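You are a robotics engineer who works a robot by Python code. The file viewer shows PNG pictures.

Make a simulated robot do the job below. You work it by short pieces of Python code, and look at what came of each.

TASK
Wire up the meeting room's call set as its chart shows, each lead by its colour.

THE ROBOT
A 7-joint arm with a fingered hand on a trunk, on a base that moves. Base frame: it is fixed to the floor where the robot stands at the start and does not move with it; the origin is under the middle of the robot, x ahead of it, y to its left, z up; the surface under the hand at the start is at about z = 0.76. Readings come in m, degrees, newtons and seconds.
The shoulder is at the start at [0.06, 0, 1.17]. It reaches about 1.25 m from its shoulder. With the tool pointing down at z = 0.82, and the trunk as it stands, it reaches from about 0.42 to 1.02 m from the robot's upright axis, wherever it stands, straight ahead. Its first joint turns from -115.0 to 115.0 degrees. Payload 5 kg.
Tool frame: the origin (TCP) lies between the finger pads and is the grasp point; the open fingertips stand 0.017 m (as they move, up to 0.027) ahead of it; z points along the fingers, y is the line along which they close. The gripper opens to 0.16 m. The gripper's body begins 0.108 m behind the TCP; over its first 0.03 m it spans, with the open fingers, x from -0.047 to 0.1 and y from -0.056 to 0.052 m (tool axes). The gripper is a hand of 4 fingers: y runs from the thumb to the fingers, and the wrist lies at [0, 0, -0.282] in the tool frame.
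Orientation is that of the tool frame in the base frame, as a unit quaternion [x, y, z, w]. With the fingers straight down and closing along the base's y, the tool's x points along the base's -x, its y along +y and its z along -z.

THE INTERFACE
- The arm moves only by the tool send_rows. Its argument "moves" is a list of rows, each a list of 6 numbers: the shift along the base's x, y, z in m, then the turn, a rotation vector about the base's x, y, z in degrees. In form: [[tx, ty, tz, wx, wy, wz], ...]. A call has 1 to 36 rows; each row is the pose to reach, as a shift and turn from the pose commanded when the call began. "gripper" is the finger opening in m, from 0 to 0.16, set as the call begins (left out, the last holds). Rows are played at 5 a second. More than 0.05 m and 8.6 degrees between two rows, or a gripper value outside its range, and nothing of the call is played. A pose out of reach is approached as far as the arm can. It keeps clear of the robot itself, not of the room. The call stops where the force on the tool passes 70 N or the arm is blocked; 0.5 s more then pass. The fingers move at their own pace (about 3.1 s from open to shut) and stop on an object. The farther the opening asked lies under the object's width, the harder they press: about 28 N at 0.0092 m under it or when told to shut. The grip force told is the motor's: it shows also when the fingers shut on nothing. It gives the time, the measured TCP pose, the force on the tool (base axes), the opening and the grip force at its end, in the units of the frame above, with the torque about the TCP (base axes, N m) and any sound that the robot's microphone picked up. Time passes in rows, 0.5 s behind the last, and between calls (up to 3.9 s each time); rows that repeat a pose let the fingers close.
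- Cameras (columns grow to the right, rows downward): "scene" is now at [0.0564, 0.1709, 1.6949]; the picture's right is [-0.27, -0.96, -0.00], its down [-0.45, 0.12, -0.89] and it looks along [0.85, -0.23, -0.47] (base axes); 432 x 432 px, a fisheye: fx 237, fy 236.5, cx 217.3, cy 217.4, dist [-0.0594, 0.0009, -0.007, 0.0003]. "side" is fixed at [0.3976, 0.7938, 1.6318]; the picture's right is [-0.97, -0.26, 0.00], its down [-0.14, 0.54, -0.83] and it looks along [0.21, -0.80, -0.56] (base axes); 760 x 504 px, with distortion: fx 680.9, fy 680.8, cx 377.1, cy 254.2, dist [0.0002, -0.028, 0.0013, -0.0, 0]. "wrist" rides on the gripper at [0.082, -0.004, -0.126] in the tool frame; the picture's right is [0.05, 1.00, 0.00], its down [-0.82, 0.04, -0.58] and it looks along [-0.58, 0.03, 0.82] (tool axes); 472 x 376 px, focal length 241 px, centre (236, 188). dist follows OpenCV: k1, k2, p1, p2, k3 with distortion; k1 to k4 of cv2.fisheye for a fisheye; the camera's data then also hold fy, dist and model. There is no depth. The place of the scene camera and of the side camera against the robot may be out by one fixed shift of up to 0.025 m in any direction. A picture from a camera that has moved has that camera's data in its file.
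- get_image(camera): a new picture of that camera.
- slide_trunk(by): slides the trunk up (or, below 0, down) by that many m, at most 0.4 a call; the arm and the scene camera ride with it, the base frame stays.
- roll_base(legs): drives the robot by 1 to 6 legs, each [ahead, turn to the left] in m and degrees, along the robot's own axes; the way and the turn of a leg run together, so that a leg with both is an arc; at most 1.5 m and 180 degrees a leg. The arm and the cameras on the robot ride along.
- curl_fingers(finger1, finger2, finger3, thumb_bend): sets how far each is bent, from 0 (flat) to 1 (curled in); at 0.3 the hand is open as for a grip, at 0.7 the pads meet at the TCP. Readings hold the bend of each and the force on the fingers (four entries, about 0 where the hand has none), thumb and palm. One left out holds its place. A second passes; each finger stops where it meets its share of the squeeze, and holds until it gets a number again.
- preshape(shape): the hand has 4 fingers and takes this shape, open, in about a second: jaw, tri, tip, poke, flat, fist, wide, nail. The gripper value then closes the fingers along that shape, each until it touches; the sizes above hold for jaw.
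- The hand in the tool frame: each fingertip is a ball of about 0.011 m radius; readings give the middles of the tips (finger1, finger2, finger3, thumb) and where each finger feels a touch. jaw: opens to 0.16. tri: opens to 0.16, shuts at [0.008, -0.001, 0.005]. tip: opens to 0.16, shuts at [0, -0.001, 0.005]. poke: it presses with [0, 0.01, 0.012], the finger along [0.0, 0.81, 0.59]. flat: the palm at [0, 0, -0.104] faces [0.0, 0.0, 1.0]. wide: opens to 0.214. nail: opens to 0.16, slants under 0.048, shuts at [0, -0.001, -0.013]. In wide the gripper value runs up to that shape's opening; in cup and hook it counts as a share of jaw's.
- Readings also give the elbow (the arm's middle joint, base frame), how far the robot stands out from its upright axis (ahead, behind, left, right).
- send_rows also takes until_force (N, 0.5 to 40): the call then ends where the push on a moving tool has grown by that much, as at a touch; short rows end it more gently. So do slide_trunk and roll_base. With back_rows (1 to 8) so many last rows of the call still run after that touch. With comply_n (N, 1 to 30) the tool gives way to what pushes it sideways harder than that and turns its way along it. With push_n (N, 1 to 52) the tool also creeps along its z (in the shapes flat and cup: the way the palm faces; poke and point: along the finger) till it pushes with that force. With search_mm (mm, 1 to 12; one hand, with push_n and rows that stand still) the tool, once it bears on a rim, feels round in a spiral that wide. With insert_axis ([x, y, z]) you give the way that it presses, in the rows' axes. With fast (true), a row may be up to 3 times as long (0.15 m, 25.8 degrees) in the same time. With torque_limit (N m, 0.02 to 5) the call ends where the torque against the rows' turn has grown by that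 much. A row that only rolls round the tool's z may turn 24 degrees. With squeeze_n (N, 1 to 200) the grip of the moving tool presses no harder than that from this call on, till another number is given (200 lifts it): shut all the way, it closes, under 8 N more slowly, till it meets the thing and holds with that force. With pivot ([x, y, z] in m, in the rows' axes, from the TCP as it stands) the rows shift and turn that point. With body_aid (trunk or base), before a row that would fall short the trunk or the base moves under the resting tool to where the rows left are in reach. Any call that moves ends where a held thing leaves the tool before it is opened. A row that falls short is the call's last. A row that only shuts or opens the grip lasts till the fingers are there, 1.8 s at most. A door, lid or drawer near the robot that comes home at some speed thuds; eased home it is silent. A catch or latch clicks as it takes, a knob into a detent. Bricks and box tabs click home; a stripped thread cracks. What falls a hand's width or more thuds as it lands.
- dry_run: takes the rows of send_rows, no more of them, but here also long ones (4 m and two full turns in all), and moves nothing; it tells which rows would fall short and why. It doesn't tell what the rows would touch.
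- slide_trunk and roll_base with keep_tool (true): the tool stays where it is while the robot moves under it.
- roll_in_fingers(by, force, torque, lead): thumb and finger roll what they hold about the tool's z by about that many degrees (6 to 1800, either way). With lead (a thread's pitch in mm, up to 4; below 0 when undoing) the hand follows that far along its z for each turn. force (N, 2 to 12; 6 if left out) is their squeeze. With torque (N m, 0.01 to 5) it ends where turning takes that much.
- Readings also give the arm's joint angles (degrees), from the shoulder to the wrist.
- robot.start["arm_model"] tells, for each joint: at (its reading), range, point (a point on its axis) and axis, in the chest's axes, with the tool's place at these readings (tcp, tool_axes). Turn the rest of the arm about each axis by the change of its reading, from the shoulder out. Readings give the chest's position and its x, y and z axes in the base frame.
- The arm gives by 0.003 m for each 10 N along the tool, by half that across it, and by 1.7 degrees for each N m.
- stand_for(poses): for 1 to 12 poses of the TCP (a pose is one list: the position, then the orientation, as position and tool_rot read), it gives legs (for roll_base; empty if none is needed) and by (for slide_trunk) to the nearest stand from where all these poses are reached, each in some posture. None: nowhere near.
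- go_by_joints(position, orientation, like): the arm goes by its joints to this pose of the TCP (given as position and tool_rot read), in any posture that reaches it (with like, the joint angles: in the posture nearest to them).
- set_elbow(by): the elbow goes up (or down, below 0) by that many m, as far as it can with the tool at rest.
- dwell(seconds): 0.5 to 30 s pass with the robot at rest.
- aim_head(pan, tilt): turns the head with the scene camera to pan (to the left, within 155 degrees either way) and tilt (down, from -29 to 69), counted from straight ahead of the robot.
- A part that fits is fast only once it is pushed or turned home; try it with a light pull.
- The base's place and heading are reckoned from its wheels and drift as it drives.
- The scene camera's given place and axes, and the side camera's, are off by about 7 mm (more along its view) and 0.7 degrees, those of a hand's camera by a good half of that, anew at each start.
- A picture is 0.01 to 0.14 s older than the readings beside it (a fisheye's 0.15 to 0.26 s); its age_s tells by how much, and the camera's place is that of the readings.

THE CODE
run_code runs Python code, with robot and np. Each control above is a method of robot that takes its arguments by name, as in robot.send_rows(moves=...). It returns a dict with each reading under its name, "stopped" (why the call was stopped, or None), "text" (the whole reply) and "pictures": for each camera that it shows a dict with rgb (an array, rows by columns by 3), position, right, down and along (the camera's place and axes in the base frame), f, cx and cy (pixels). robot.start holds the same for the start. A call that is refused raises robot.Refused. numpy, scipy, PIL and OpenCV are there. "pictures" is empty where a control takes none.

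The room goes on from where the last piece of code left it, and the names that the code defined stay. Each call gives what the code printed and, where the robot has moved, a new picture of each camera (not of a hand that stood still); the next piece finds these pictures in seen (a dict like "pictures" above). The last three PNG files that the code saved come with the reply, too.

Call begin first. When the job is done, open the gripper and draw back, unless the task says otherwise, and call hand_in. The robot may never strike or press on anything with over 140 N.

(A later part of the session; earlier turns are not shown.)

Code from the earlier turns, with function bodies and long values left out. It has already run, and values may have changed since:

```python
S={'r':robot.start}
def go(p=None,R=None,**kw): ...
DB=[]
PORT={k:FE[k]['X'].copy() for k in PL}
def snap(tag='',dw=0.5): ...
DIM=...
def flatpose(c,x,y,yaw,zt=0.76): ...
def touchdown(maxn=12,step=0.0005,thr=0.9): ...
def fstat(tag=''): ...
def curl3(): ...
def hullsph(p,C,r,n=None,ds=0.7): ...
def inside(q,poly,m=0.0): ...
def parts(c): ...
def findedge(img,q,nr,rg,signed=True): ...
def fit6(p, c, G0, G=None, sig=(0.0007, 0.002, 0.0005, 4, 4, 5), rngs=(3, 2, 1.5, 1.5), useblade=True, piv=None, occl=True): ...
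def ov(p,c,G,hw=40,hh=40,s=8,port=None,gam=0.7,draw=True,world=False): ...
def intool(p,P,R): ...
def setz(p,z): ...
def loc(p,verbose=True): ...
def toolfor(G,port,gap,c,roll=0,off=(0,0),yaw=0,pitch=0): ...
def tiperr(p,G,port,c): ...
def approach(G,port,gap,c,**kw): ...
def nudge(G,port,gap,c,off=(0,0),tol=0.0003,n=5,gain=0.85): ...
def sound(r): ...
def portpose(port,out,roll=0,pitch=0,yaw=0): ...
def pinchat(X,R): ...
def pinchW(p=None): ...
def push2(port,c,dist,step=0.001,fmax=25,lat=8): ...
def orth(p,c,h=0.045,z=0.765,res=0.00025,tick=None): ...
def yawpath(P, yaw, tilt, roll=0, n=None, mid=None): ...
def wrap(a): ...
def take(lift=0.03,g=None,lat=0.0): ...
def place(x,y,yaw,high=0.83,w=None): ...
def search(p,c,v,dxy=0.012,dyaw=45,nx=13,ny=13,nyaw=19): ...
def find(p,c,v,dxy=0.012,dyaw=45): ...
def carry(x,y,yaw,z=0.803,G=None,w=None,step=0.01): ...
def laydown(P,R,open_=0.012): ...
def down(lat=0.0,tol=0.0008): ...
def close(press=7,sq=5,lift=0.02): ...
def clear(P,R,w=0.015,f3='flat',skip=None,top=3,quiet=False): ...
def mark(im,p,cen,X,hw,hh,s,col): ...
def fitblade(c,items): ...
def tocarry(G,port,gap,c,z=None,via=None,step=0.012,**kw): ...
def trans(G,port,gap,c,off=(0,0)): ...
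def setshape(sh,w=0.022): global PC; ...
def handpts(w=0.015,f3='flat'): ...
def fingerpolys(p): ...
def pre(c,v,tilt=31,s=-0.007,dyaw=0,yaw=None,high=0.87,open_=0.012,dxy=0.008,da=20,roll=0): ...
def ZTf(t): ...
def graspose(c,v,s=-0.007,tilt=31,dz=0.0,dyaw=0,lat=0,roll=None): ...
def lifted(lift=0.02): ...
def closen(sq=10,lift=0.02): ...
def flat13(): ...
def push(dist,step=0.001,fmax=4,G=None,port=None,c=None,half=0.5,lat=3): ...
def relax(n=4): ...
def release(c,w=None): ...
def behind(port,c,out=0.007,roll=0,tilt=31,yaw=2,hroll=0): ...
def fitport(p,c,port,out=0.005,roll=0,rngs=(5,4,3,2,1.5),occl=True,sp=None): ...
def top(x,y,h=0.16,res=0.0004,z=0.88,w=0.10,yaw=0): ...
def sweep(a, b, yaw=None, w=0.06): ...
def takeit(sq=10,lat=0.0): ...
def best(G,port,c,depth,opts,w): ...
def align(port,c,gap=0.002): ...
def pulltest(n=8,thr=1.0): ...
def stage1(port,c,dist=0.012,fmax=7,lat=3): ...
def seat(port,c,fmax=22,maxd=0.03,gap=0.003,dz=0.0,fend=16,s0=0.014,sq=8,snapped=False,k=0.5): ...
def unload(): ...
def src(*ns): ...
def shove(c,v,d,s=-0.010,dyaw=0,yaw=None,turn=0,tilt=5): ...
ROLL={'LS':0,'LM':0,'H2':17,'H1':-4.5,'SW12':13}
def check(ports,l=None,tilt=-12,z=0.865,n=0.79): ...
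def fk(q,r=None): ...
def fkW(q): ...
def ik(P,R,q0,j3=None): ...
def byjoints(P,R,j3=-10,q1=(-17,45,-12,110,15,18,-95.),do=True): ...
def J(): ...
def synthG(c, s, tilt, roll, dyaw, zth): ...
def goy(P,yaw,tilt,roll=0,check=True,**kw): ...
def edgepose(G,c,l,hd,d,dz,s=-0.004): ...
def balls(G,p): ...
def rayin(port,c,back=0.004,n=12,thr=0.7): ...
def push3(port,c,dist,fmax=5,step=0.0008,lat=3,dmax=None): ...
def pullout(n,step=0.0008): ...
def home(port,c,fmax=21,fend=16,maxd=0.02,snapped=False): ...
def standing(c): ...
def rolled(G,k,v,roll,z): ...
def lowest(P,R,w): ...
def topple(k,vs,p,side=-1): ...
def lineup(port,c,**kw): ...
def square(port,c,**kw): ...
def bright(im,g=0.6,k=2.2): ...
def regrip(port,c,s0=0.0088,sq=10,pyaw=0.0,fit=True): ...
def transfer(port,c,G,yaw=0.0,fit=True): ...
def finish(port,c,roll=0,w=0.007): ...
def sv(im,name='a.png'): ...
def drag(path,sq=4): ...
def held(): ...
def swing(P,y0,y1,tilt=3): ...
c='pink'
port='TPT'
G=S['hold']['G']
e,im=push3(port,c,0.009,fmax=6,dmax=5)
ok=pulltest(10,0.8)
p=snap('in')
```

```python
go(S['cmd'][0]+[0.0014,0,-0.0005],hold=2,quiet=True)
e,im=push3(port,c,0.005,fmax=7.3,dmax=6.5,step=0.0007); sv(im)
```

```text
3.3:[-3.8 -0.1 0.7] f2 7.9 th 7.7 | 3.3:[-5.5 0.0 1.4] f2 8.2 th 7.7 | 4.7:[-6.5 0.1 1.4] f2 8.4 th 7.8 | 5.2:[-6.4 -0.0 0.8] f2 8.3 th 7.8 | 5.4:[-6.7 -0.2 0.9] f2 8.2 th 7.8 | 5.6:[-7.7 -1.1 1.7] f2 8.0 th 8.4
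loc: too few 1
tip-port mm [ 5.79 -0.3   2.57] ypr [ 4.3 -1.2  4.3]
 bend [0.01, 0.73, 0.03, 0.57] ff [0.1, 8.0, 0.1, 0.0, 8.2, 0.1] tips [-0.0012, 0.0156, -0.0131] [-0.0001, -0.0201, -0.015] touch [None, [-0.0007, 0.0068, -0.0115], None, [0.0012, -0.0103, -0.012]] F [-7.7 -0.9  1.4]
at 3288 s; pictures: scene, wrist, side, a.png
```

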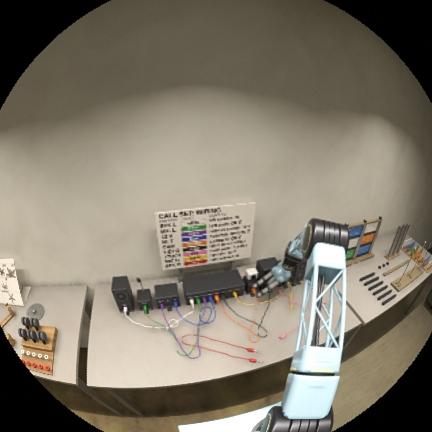

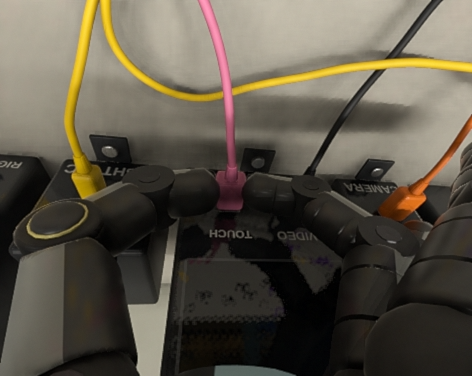

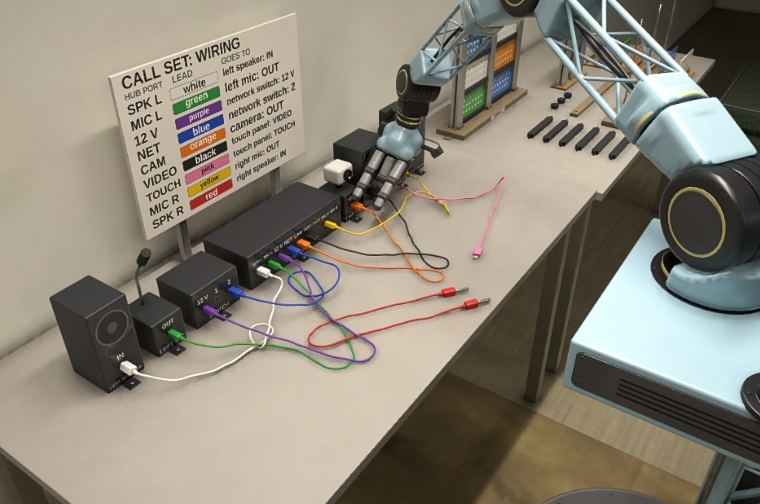

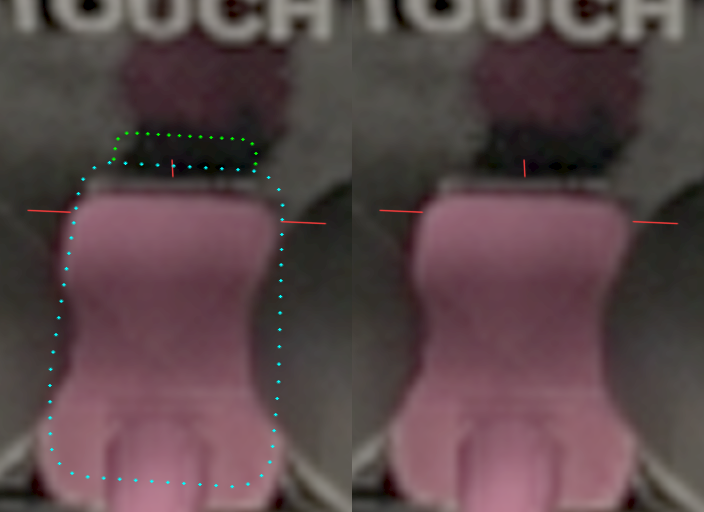

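```python
go(S['cmd'][0]+[-0.0012,0,-0.0012],hold=2,quiet=True)
ok=pulltest(10,0.8); print(ok); assert ok
release(c,DIM[c][1]+0.005)
im=behind(port,c,0.005,2); sv(im); J()
R=S['beh']['R']; clear(pinchat(PORT[port]+[-0.042,0,0],R),R,0.010,skip=port,top=3)
```

```text
pull [np.float64(-4.7), np.float64(-2.6), np.float64(-2.3), np.float64(0.5), np.float64(1.4)]
True
open bend [0.01, 0.71, 0.04, 0.55] ff [0.0, 0.1, 0.0, 0.1, 0.1, 0.0] tips [-0.0001, 0.0208, -0.012] [0.0002, -0.0231, -0.014] touch None F [ 0.  -0.2  0.2]
loc 9 shift [-0.7   0.08 -0.14] res 0.04 ['L_CAM', 'L_TPT', 'RS', 'N4_-1', 'N4_1', 'N5_-1', 'N5_1', 'N6_1', 'N7_1']
fitport TPT out mm 6.1 roll 1.8 pitch -2.1 yaw 8.0 res 0.13 61
joints [47.5, 55.7, 21.6, 94.3, 15.4, 7.6, -145.5]
clearance mm [('relTPV:f2', np.float64(7.6)), ('plugTPV:f2', np.float64(10.9)), ('plugCAM:f3', np.float64(15.4))]
at 3310 s; pictures: scene, wrist, side, a.png
```

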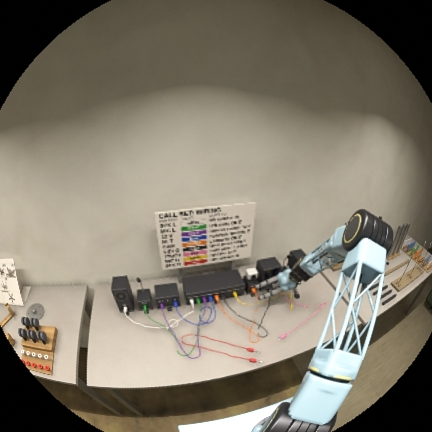

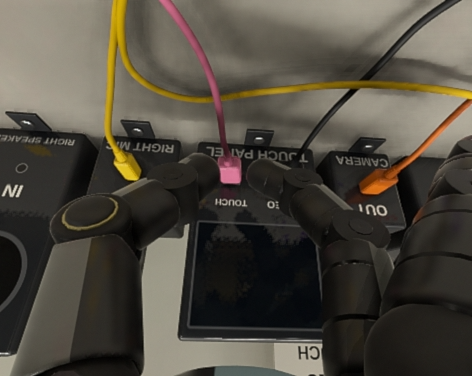

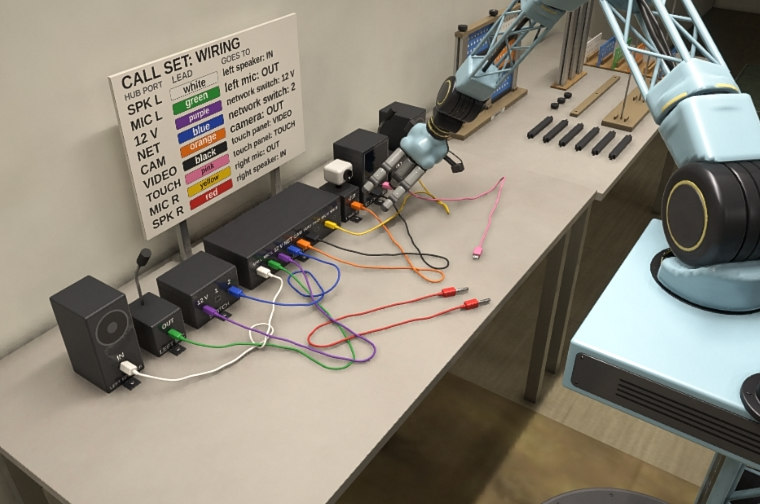

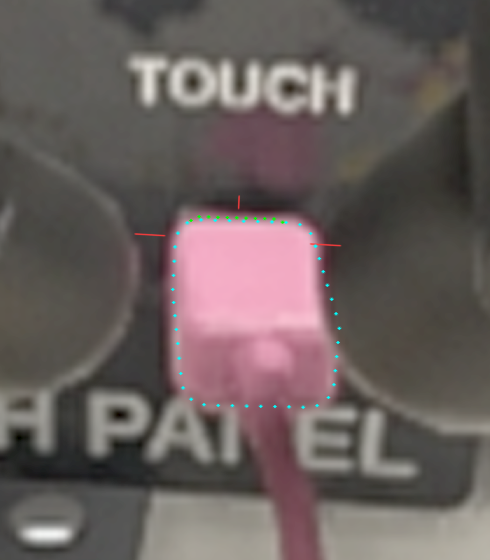

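```python
S['beh']['b'][0]=0.0055
im=regrip(port,c,s0=0.009,sq=11); sv(im); J()
```

```text
e [ 0.1  0.2 -1.1] [-0.6  0.  -0.4]
caged bend [0.02, 0.68, 0.03, 0.67] ff [0.0, 0.0, 0.0, 0.1, 0.9, 0.0] tips [-0.0002, 0.0154, 0.0065] [0.0004, -0.0168, 0.0032] touch [None, None, None, [-0.0069, -0.0086, 0.0082]] F [-0.6  0.  -0.4]
on relief bend [0.27, 0.71, 0.27, 0.68] ff [0.0, 6.6, 0.0, 0.1, 7.5, 0.1] tips [0.0004, 0.0094, 0.0053] [-0.0004, -0.0158, 0.0045] touch [None, [-0.0033, 0.0027, 0.0071], None, [-0.0045, -0.0077, 0.0074]] F [-2.1 -0.2 -0.1]
flat bend [0.0, 0.71, 0.0, 0.68] ff [0.1, 6.8, 0.0, 0.0, 7.6, 0.0] tips [0.0004, 0.0094, 0.0053] [-0.0004, -0.0158, 0.0045] touch [None, [-0.003, 0.0023, 0.006], None, [-0.004, -0.008, 0.0068]] F [-2.2 -0.   0.2]
pinch [-42.9   0.2  -0.2]
fitport TPT out mm 6.2 roll -2.0 pitch -1.2 yaw 1.1 res 0.05 35
balls from rear centre (mm) [-9.2 10.3 -1. ] [ -9.2 -14.9  -1.1] hand vs plug ytr [ 0.9 32.5  1.8]
joints [46.5, 58.2, 21.2, 92.3, 14.7, 7.0, -144.9]
at 3325 s; pictures: scene, wrist, side, a.png
```

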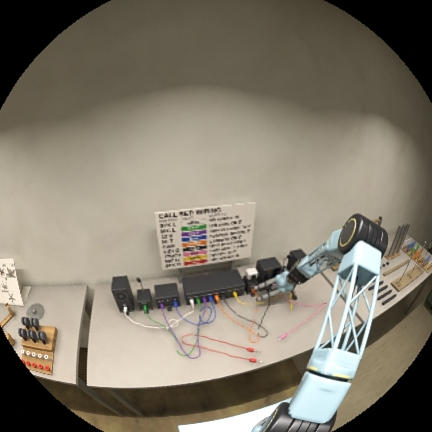

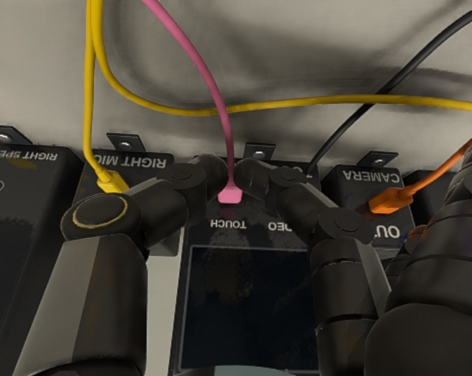

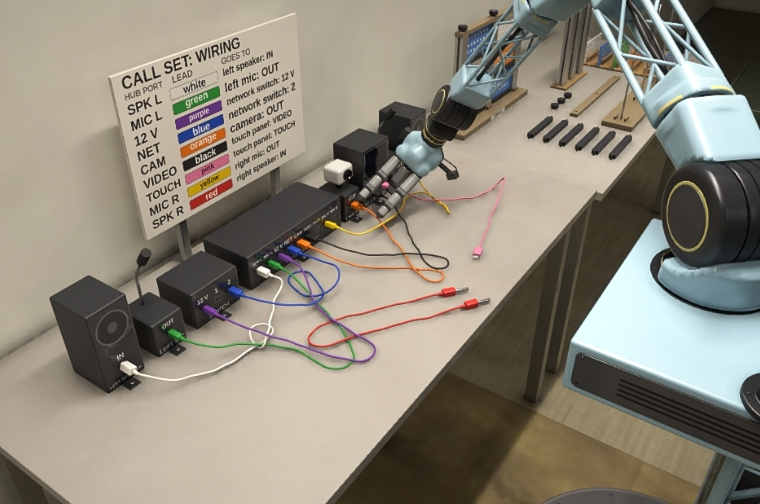

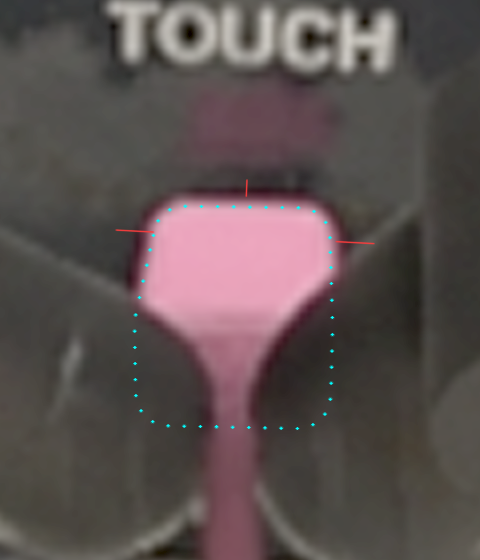

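```python
pullout(6); fstat()
p=snap('x'); G=S['hold']['G']; sv(np.hstack([ov(p,c,G,25,32,8,port=port,draw=d,gam=0.6) for d in(1,0)]))
```

```text
-43.9 F[1.3 -0.5 -0.0] f2 5.3 th 6.8 gap 25.2 [-0.0029, 0.0035, 0.0063] [-0.0025, -0.0069, 0.0063] None
-44.0 F[2.6 -0.2 -0.2] f2 5.1 th 6.6 gap 24.7 [-0.0019, 0.0021, 0.0067] [-0.0039, -0.0069, 0.0053] None
-47.1 F[-0.3 0.0 -0.3] f2 6.7 th 7.0 gap 24.0 [-0.0025, 0.0027, 0.0066] [-0.003, -0.006, 0.006] None
-47.3 F[-0.2 0.2 0.2] f2 6.6 th 7.1 gap 24.0 [-0.0034, 0.0026, 0.0068] [-0.0034, -0.0059, 0.0051] None
-48.3 F[0.4 0.3 -0.1] f2 6.5 th 6.9 gap 24.0 [-0.0036, 0.0035, 0.0071] [-0.0036, -0.0059, 0.0062] None
-49.5 F[0.2 -0.0 -0.2] f2 6.5 th 6.8 gap 25.6 [-0.003, 0.0029, 0.007] [-0.003, -0.0058, 0.0061] None
 bend [0.0, 0.71, 0.0, 0.68] ff [0.0, 6.5, 0.1, 0.0, 6.8, 0.1] tips [0.0001, 0.0105, 0.0055] [-0.0001, -0.0151, 0.003] touch [None, [-0.003, 0.0029, 0.007], None, [-0.003, -0.0058, 0.0061]] F [ 0.2 -0.  -0.2]
at 3332 s; pictures: scene, wrist, side, a.png
```

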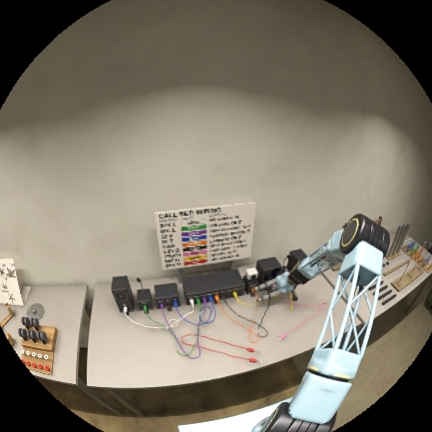

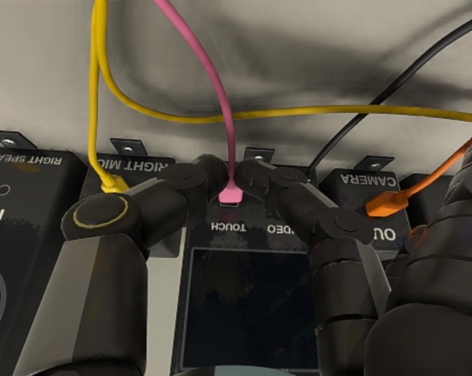

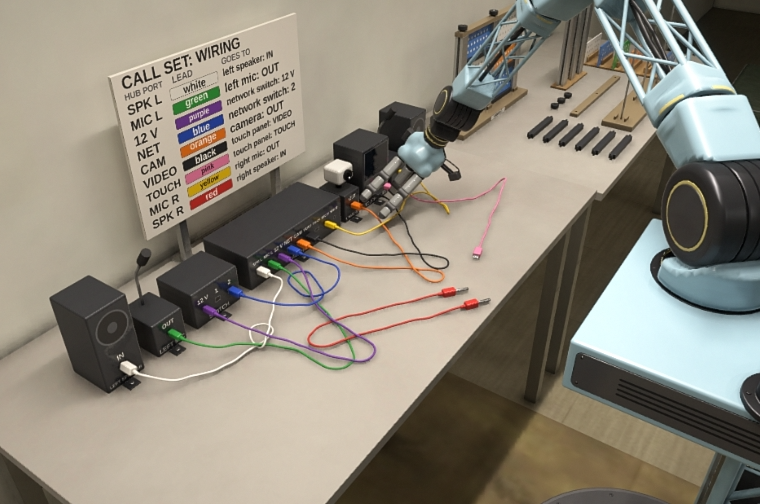

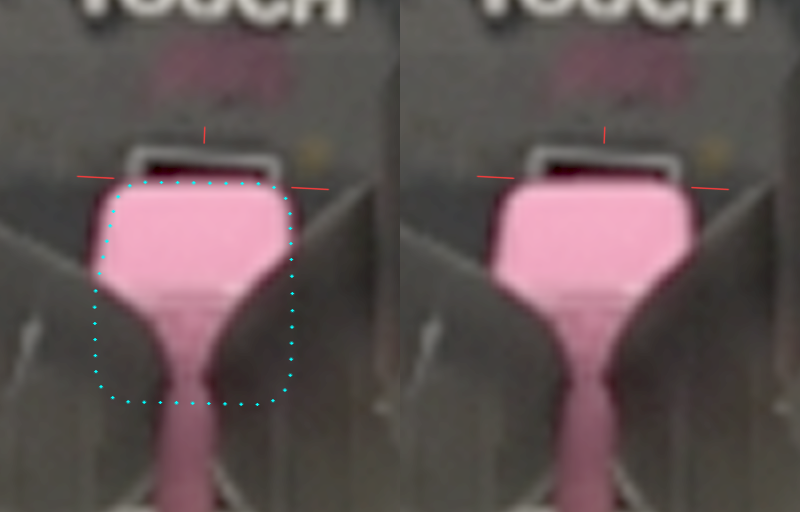

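```python
go(S['cmd'][0]+[-0.006,0,0],step=0.002,quiet=True); assert held()
port='H7'
im=transfer(port,c,G); sv(im); balls(S['hold']['G'],DB[-1])
```

```text
clearance mm [('relH6:f2', np.float64(-1.5)), ('relH8:th', np.float64(0.6)), ('plugH6:f2', np.float64(1.5))]
carried bend [0.0, 0.71, 0.0, 0.68] ff [0.0, 6.1, 0.0, 0.0, 6.8, 0.0] tips [0.0001, 0.0105, 0.0055] [-0.0001, -0.0151, 0.003] touch [None, [-0.0029, 0.0034, 0.0077], None, [-0.0023, -0.0061, 0.0065]] F [ 0.3 -0.4 -0.3]
joints [32.6, 52.8, 25.4, 111.9, 28.0, -14.3, -141.6]
loc 4 shift [-0.26  0.54 -0.22] res 0.03 ['L_H6', 'L_H7', 'N4_-1', 'N4_1']
fit6 d(mm) [-0.1   0.59  0.03] rot(r,p,y) [-1.6 -0.2  0.1] res 0.1 n 34 0
tip-port mm [-18.97  -1.71   0.74] ypr [ 0.1  0.5 -2. ]
tip-port mm [-5.97 -0.93  0.46] ypr [-0.4  0.4 -1.9]
tip-port mm [-3.06 -0.2  -0.64] ypr [-0.3  0.3 -1.9]
tip-port mm [-2.02 -0.47  0.2 ] ypr [-0.4  0.3 -2. ]
tip-port mm [-2.02 -0.5   0.21] ypr [-0.4  0.3 -2. ]
tip-port mm [-2.01 -0.53  0.2 ] ypr [-0.4  0.3 -2. ]
balls from rear centre (mm) [-8.8  9.1 -1.4] [-10.  -14.9  -0.3] hand vs plug ytr [ 0.8 32.3  3.4]
at 3350 s; pictures: scene, wrist, side, a.png
```

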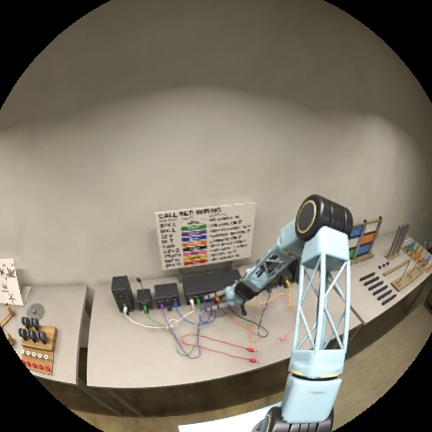

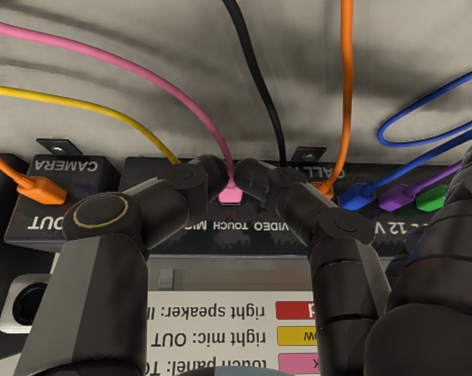

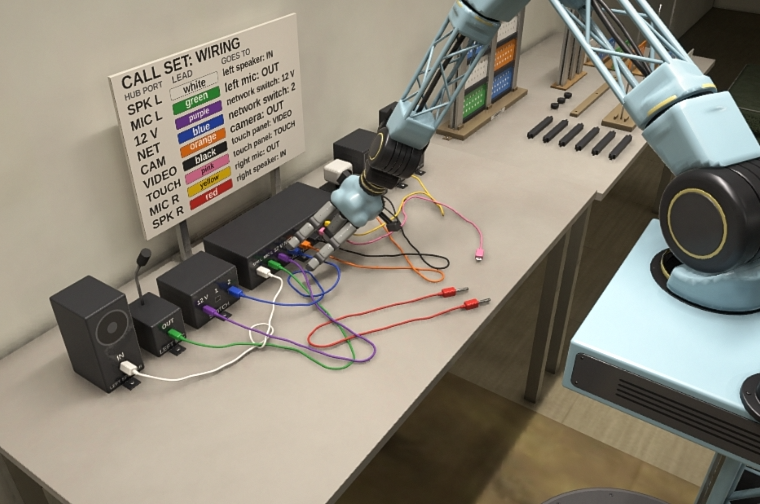

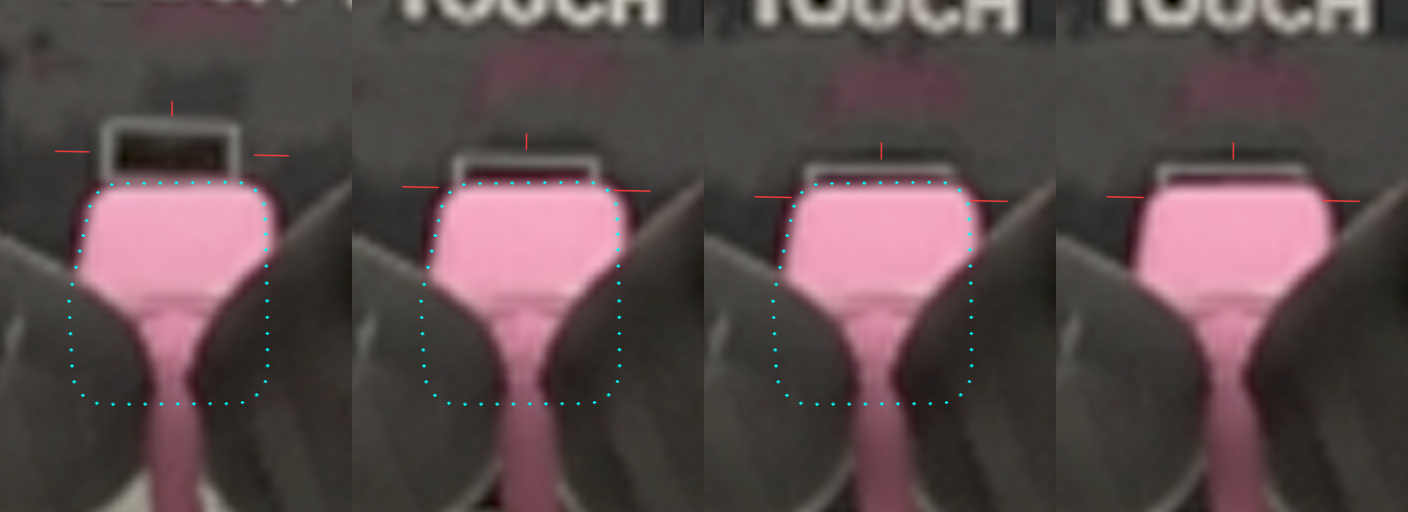

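```python
G=S['hold']['G']
p=square(port,c,yaw=0.5); fstat()
im0=ov(p,c,G,22,32,8,port=port,gam=0.7)
e,im=push3(port,c,0.008,fmax=5,dmax=5); sv(np.hstack([im0,im]))
```

```text
tip-port mm [-5.42  0.27  0.62] ypr [0.4 0.4 0.1]
tip-port mm [-3.64  0.36 -0.06] ypr [0.4 0.4 0.1]
tip-port mm [-2.37  0.92 -0.16] ypr [0.4 0.4 0.1]
tip-port mm [-2.37  0.92 -0.18] ypr [0.4 0.4 0.1]
tip-port mm [-2.37  0.94 -0.18] ypr [0.4 0.4 0.1]
 bend [0.0, 0.71, 0.0, 0.68] ff [0.0, 5.9, 0.0, 0.0, 7.0, 0.0] tips [0.0013, 0.0091, 0.0055] [-0.0001, -0.0151, 0.003] touch [None, [-0.0017, 0.0015, 0.0057], None, [-0.0016, -0.006, 0.0063]] F [-0.1  0.1  0.2]
-1.4:[-0.5 0.1 0.1] f2 5.9 th 6.9 | -0.0:[-1.0 0.1 0.3] f2 6.1 th 7.1 | 0.5:[-1.7 0.3 0.3] f2 6.5 th 7.2 | 0.5:[-2.3 0.3 0.4] f2 6.7 th 7.1 | 0.7:[-3.0 -0.0 0.1] f2 6.9 th 7.5 | 0.8:[-3.4 0.4 0.3] f2 7.1 th 7.5 | 2.8:[-4.3 0.2 0.2] f2 7.6 th 7.9 | 1.8:[-5.9 -0.1 -0.1] f2 8.3 th 8.3
tip-port mm [2.25 0.04 0.36] ypr [0.5 0.3 0.2]
 bend [0.0, 0.71, 0.0, 0.68] ff [0.1, 8.4, 0.0, 0.0, 8.2, 0.0] tips [0.0003, 0.01, 0.0043] [-0.0001, -0.0151, 0.003] touch [None, [-0.0035, 0.0024, 0.0066], None, [-0.0032, -0.0065, 0.0067]] F [-6.2  0.  -0.2]
at 3365 s; pictures: scene, wrist, side, a.png
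```

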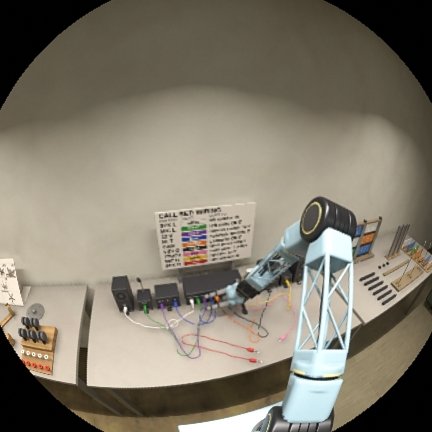

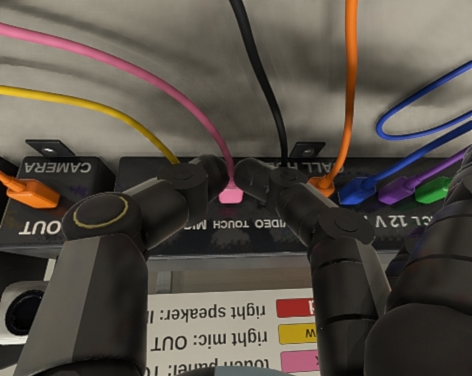

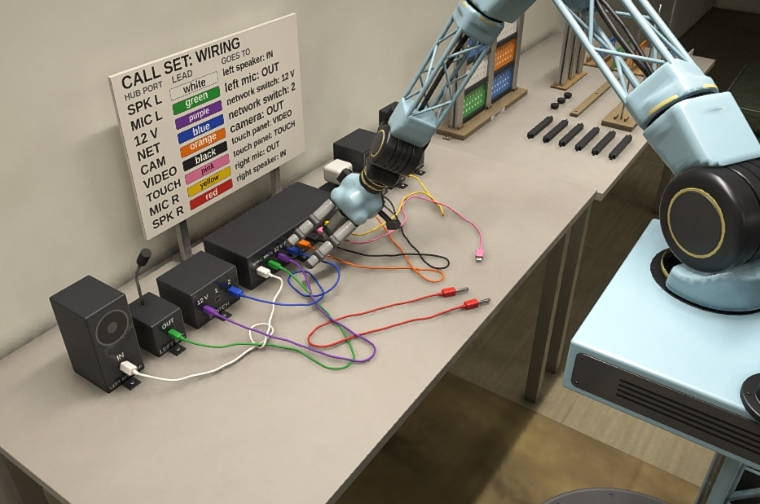

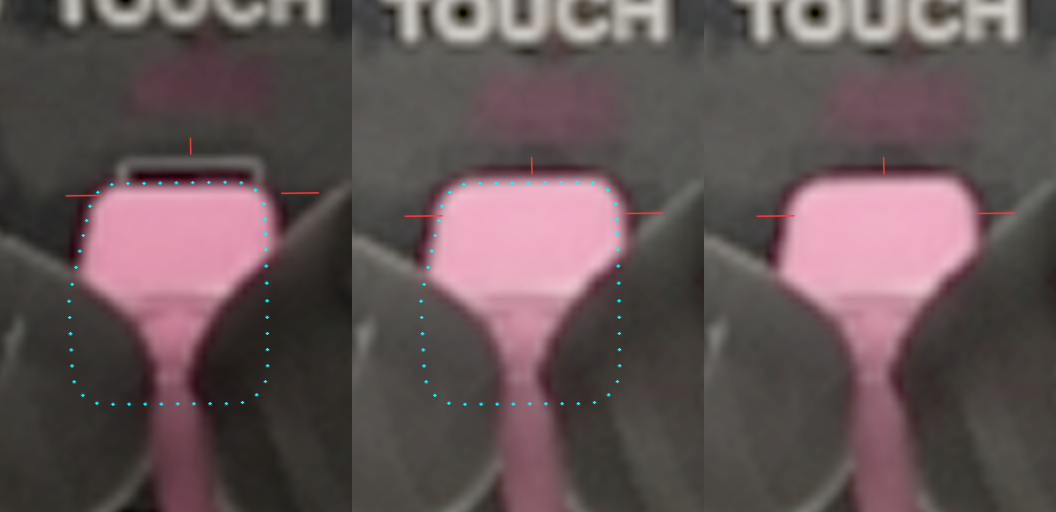

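```python
e,im=push3(port,c,0.006,fmax=11,dmax=7,step=0.001); sv(im)
```

```text
2.8:[-7.1 0.1 -0.0] f2 8.6 th 8.4 | 3.7:[-8.1 -0.6 0.2] f2 8.5 th 9.5 | 4.3:[-9.5 -0.2 0.0] f2 9.2 th 9.4 | 2.9:[-10.5 0.6 0.6] f2 10.0 th 9.5 | 4.5:[-11.7 0.3 0.0] f2 10.5 th 9.9
tip-port mm [5.01 0.11 0.26] ypr [ 0.4 -0.1  0.3]
 bend [0.03, 0.71, 0.0, 0.68] ff [0.1, 10.5, 0.0, 0.0, 9.9, 0.1] tips [0.0003, 0.01, 0.0043] [-0.0001, -0.0151, 0.003] touch [None, [-0.0039, 0.0042, 0.0067], None, [-0.0028, -0.0065, 0.0058]] F [-11.6   0.3   0.1]
at 3371 s; pictures: scene, wrist, side, a.png
```

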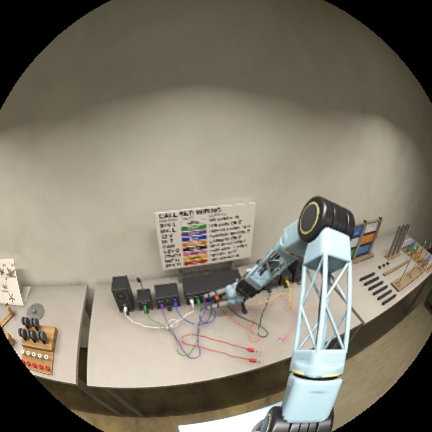

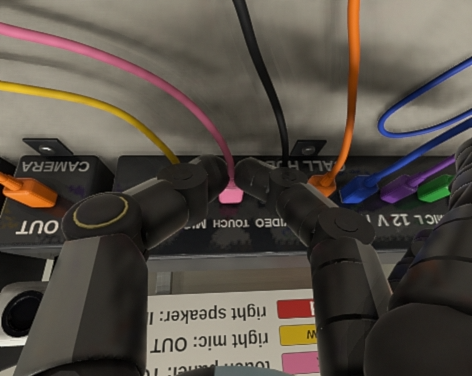

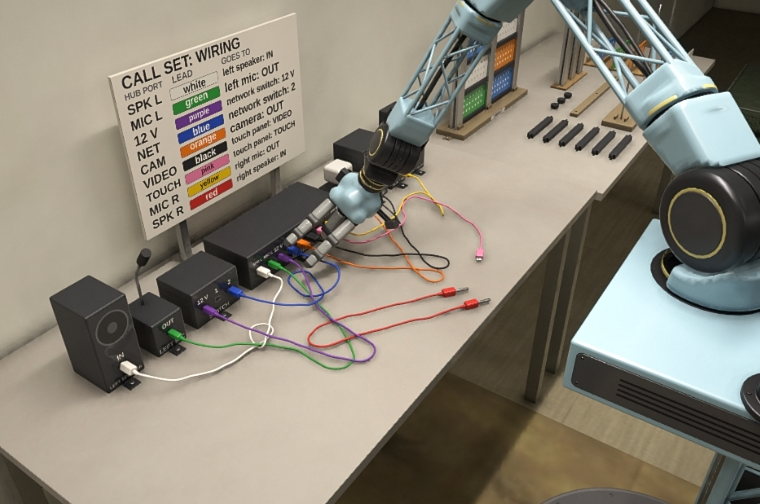

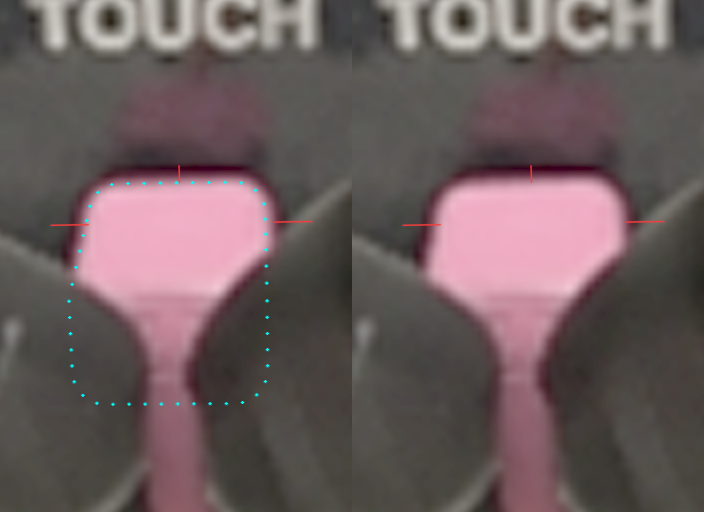

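```python
sn,im=home(port,c); print(sn); sv(im)
```

```text
-38:[-9.2 0.2 0.2] | -38:[-9.8 0.4 0.4] | -37:[-9.7 0.5 0.7]['heard: snap'] | -36:[-10.8 1.4 0.2] | -36:[-13.6 1.1 0.7] | -35:[-16.1 0.2 0.8]
end bend [0.03, 0.7, 0.0, 0.68] ff [0.1, 11.1, 0.1, 0.0, 12.0, 0.0] tips [-0.0007, 0.0109, 0.0049] [0.0004, -0.0143, 0.0031] touch [None, [-0.0041, 0.0044, 0.0072], None, [-0.0046, -0.0079, 0.0076]] F [-16.1   0.2   0.8]
pinch [-36.    0.9  -1.1]
True
at 3378 s; pictures: scene, wrist, side, a.png
```

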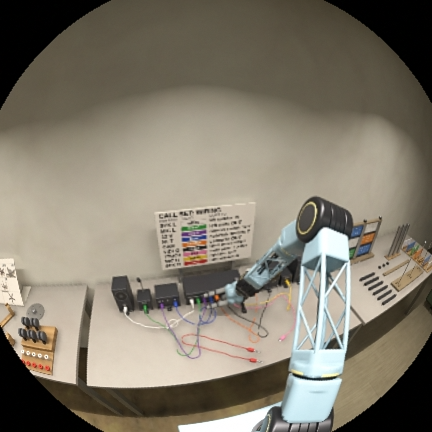

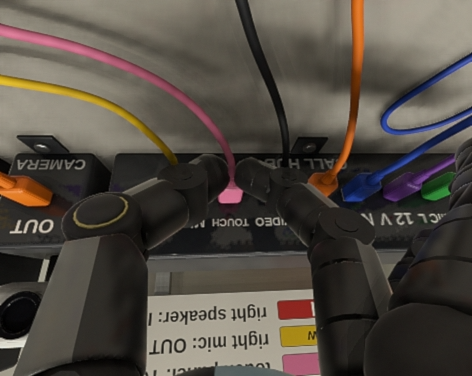

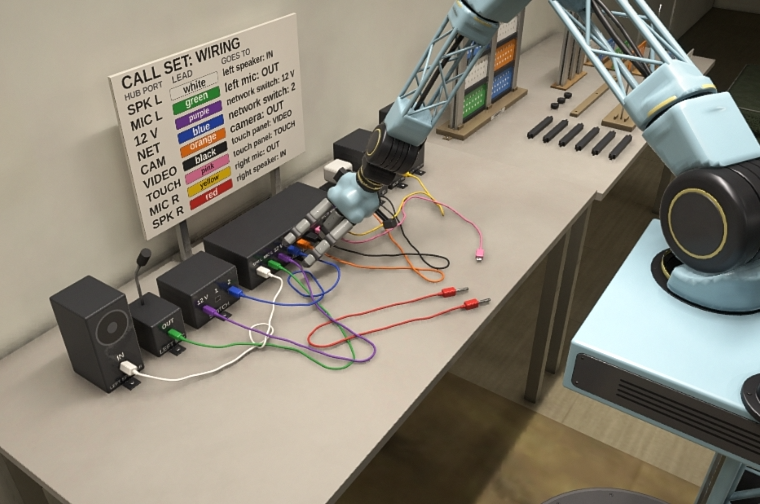

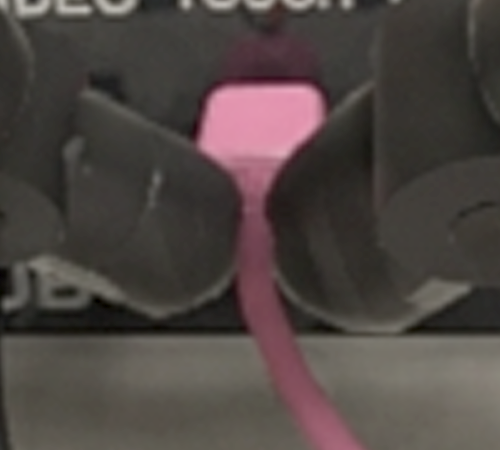

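```python
im=finish(port,c,0,w=0.006); ROLL['H7']=0; sv(im,'b.png')
go(S['cmd'][0]+[-0.05,0,0.05],step=0.015,quiet=True)
p,im=top(0.58,-0.28,h=0.24,res=0.0006,z=0.98,w=0.14); sv(im,'a.png'); J()
```

```text
fitport H7 out mm 0.0 roll -0.3 pitch -1.2 yaw -0.1 res 0.04 75
joints [15.2, 28.2, -16.4, 113.8, 12.1, 39.1, -129.1]
at 3389 s; pictures: scene, wrist, side, b.png, a.png
```

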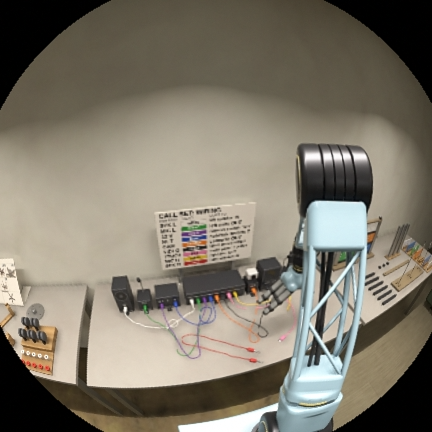

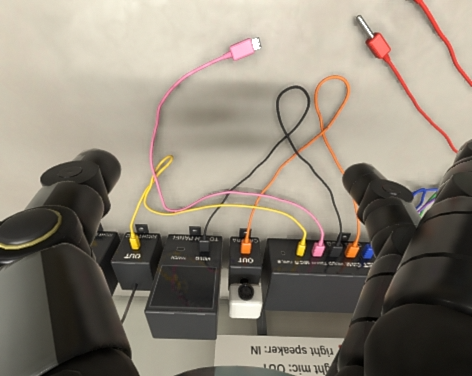

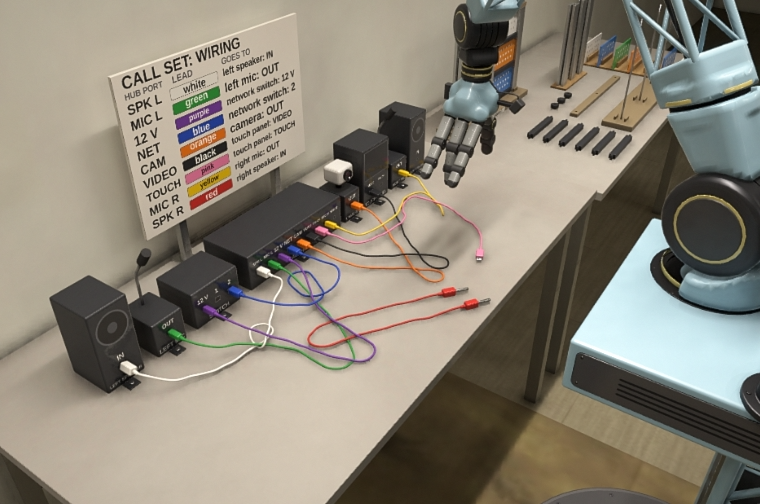

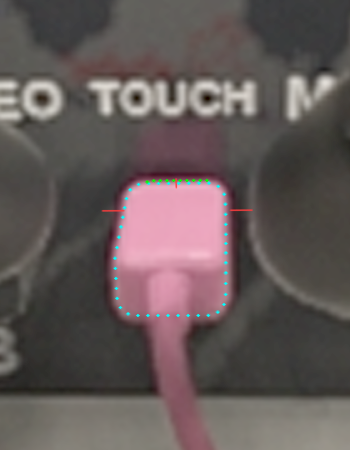

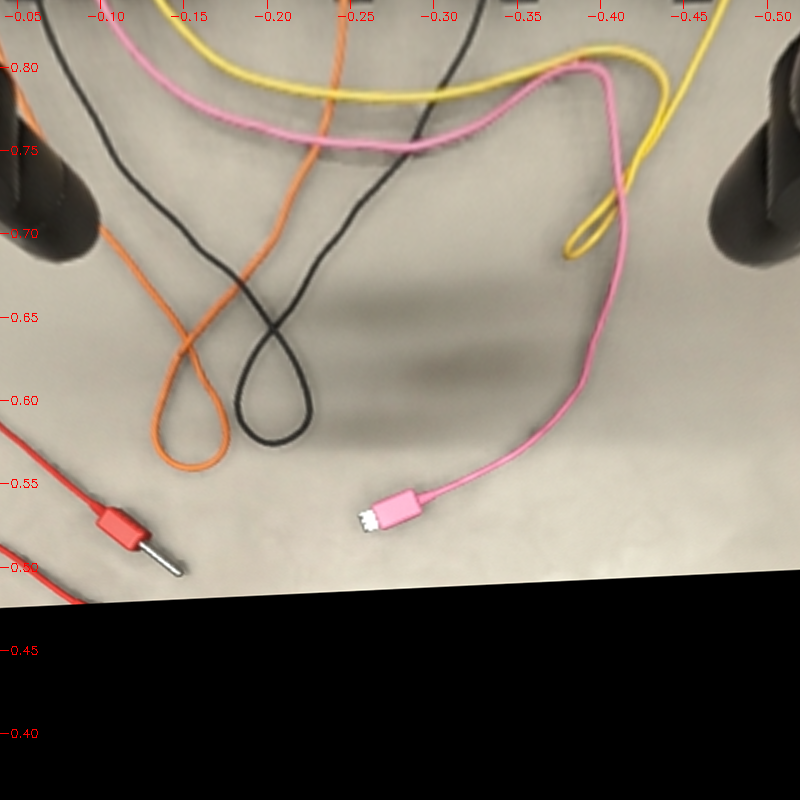

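```python
vB,e,n=find(p,'pink',(0.531,-0.265,110)); print(vB,e,n)
im=pre('pink',vB,5,-0.010,-180,yaw=-70,open_=0.011); J()
v2=S['pre']['v']; S['pre']['v']=np.r_[v2[:2]+0.0025*np.array([np.cos(np.radians(v2[2])),np.sin(np.radians(v2[2]))]),v2[2]]
vB,im=drag([(0.535,-0.265,80),(0.565,-0.272,35),(0.61,-0.29,0),(0.655,-0.315,-15)]); sv(im); J()
```

```text
[  0.5293  -0.2652 112.5716] 0.22043136655200274 80
pre [  0.5296  -0.2684 112.4244] 0.27 80 w 0.029
clearance mm [('relCAM:f3', np.float64(150.3)), ('relTPV:f3', np.float64(161.7))]
joints [11.7, 42.9, -20.6, 122.4, 39.8, 16.3, -87.7]
touchdown 5 [ 0.5352 -0.2818  0.7806] [-0.27  0.19  3.05] [0.0, 0.0, 0.1, 0.1, 1.9, 0.0] [None, None, None, [0.0081, -0.0303, 0.019]]
pinch bend [0.18, 0.68, 0.19, 0.65] ff [0.1, 2.4, 0.0, 0.0, 2.1, 0.0] tips [-0.0003, 0.0151, 0.0057] [0.0001, -0.0209, 0.003] touch [None, [0.001, 0.0061, 0.0069], None, [0.0013, -0.0095, 0.0071]] F [0.1 0.2 0.8]
(0.535, -0.265, 80) [-0.2 -1.2  2.8] [0.1, 2.5, 0.0, 0.0, 4.2, 0.1] None
(0.565, -0.272, 35) [-0.2  0.2  1. ] [0.1, 2.8, 0.1, 0.0, 2.6, 0.1] None
(0.61, -0.29, 0) [-1.   0.1  2.8] [0.0, 3.1, 0.1, 0.0, 4.0, 0.1] None
(0.655, -0.315, -15) [-0.6  0.5  0.6] [0.0, 2.7, 0.0, 0.1, 3.1, 0.0] None
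now [ 0.645  -0.295  39.3326] 0.38 78
joints [-8.3, 63.8, -52.6, 100.1, 59.0, 54.9, 34.4]
at 3420 s; pictures: scene, wrist, side, a.png
```

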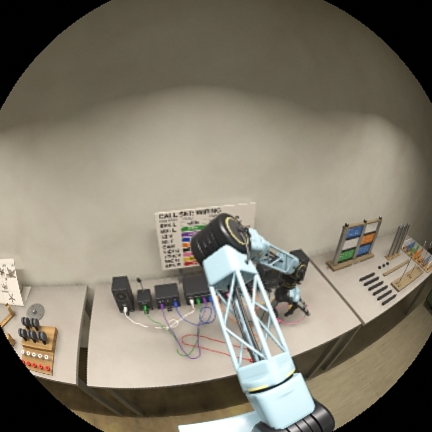

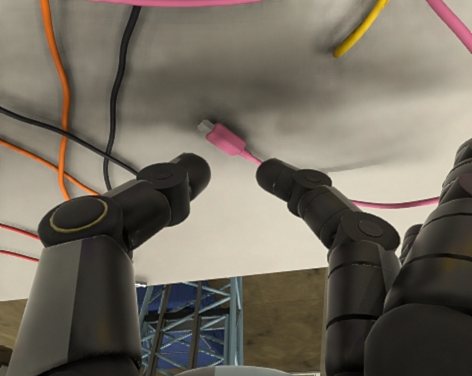

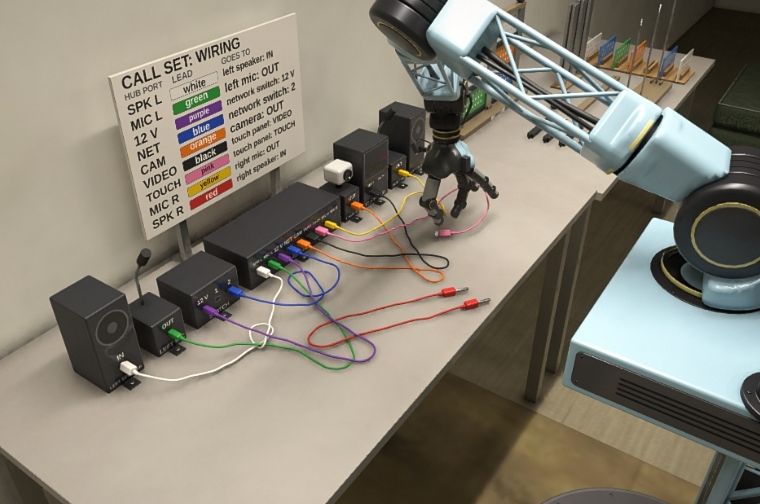

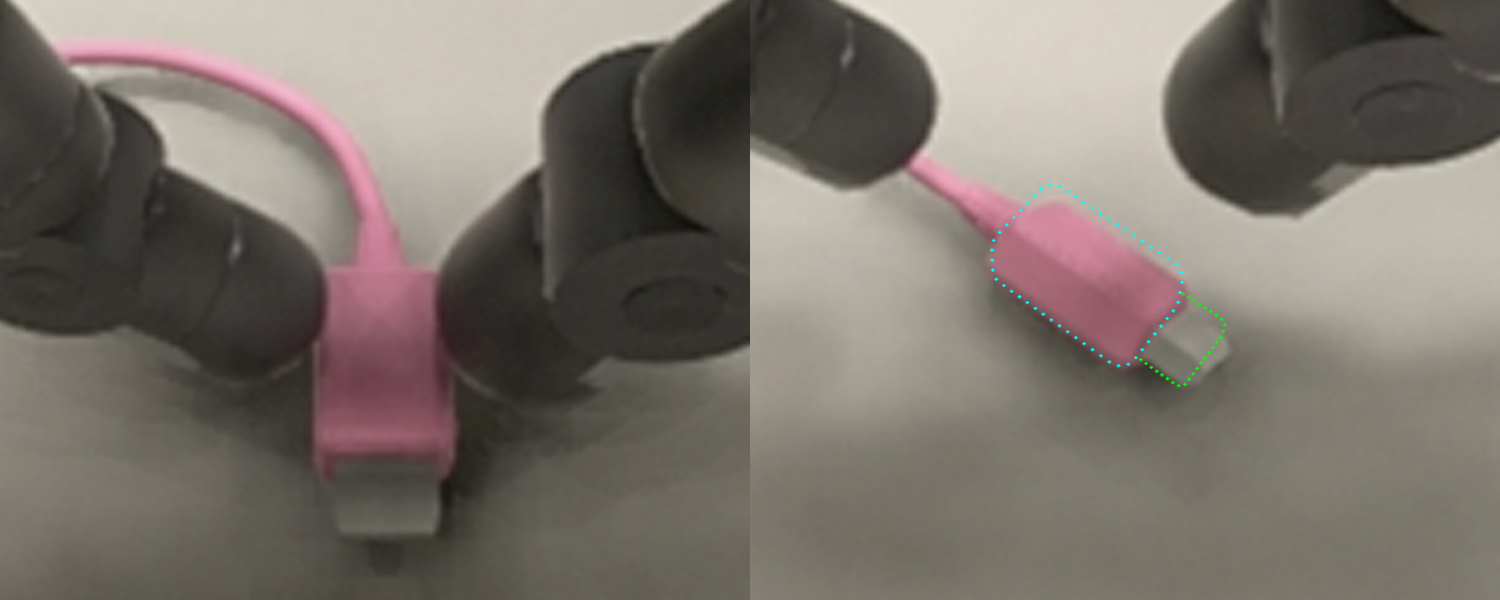

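```python
go(S['cmd'][0]+[0,0,0.04],step=0.015,quiet=True)
k=standing(c)
P,R=graspose(c,(0.645,-0.295,39),-0.012,5,0.035,0,roll=0)
goy(np.r_[P[:2],0.86],39,3,0,quiet=True,gripper=0.06); go(P,R,step=0.01,hold=1,quiet=True); J()
p=snap('x'); v1,e1,n1=find(p,c,(0.645,-0.295,39)); v2,e2,n2=find(p,k,(0.645,-0.295,39)); print(v1,e1,n1,v2,e2,n2)
sv(np.hstack([ov(p,c,flatpose(c,*v1),50,50,6,world=True),ov(p,k,flatpose(k,*v2),50,50,6,world=True)]))
```

```text
joints [39.8, 46.8, 12.3, 106.4, -9.4, 26.1, -152.3]
[ 0.6302 -0.295  85.3711] 0.17805053213668948 76 [ 0.6285 -0.2967 83.1373] 0.3472437627314399 64
at 3432 s; pictures: scene, wrist, side, a.png
```

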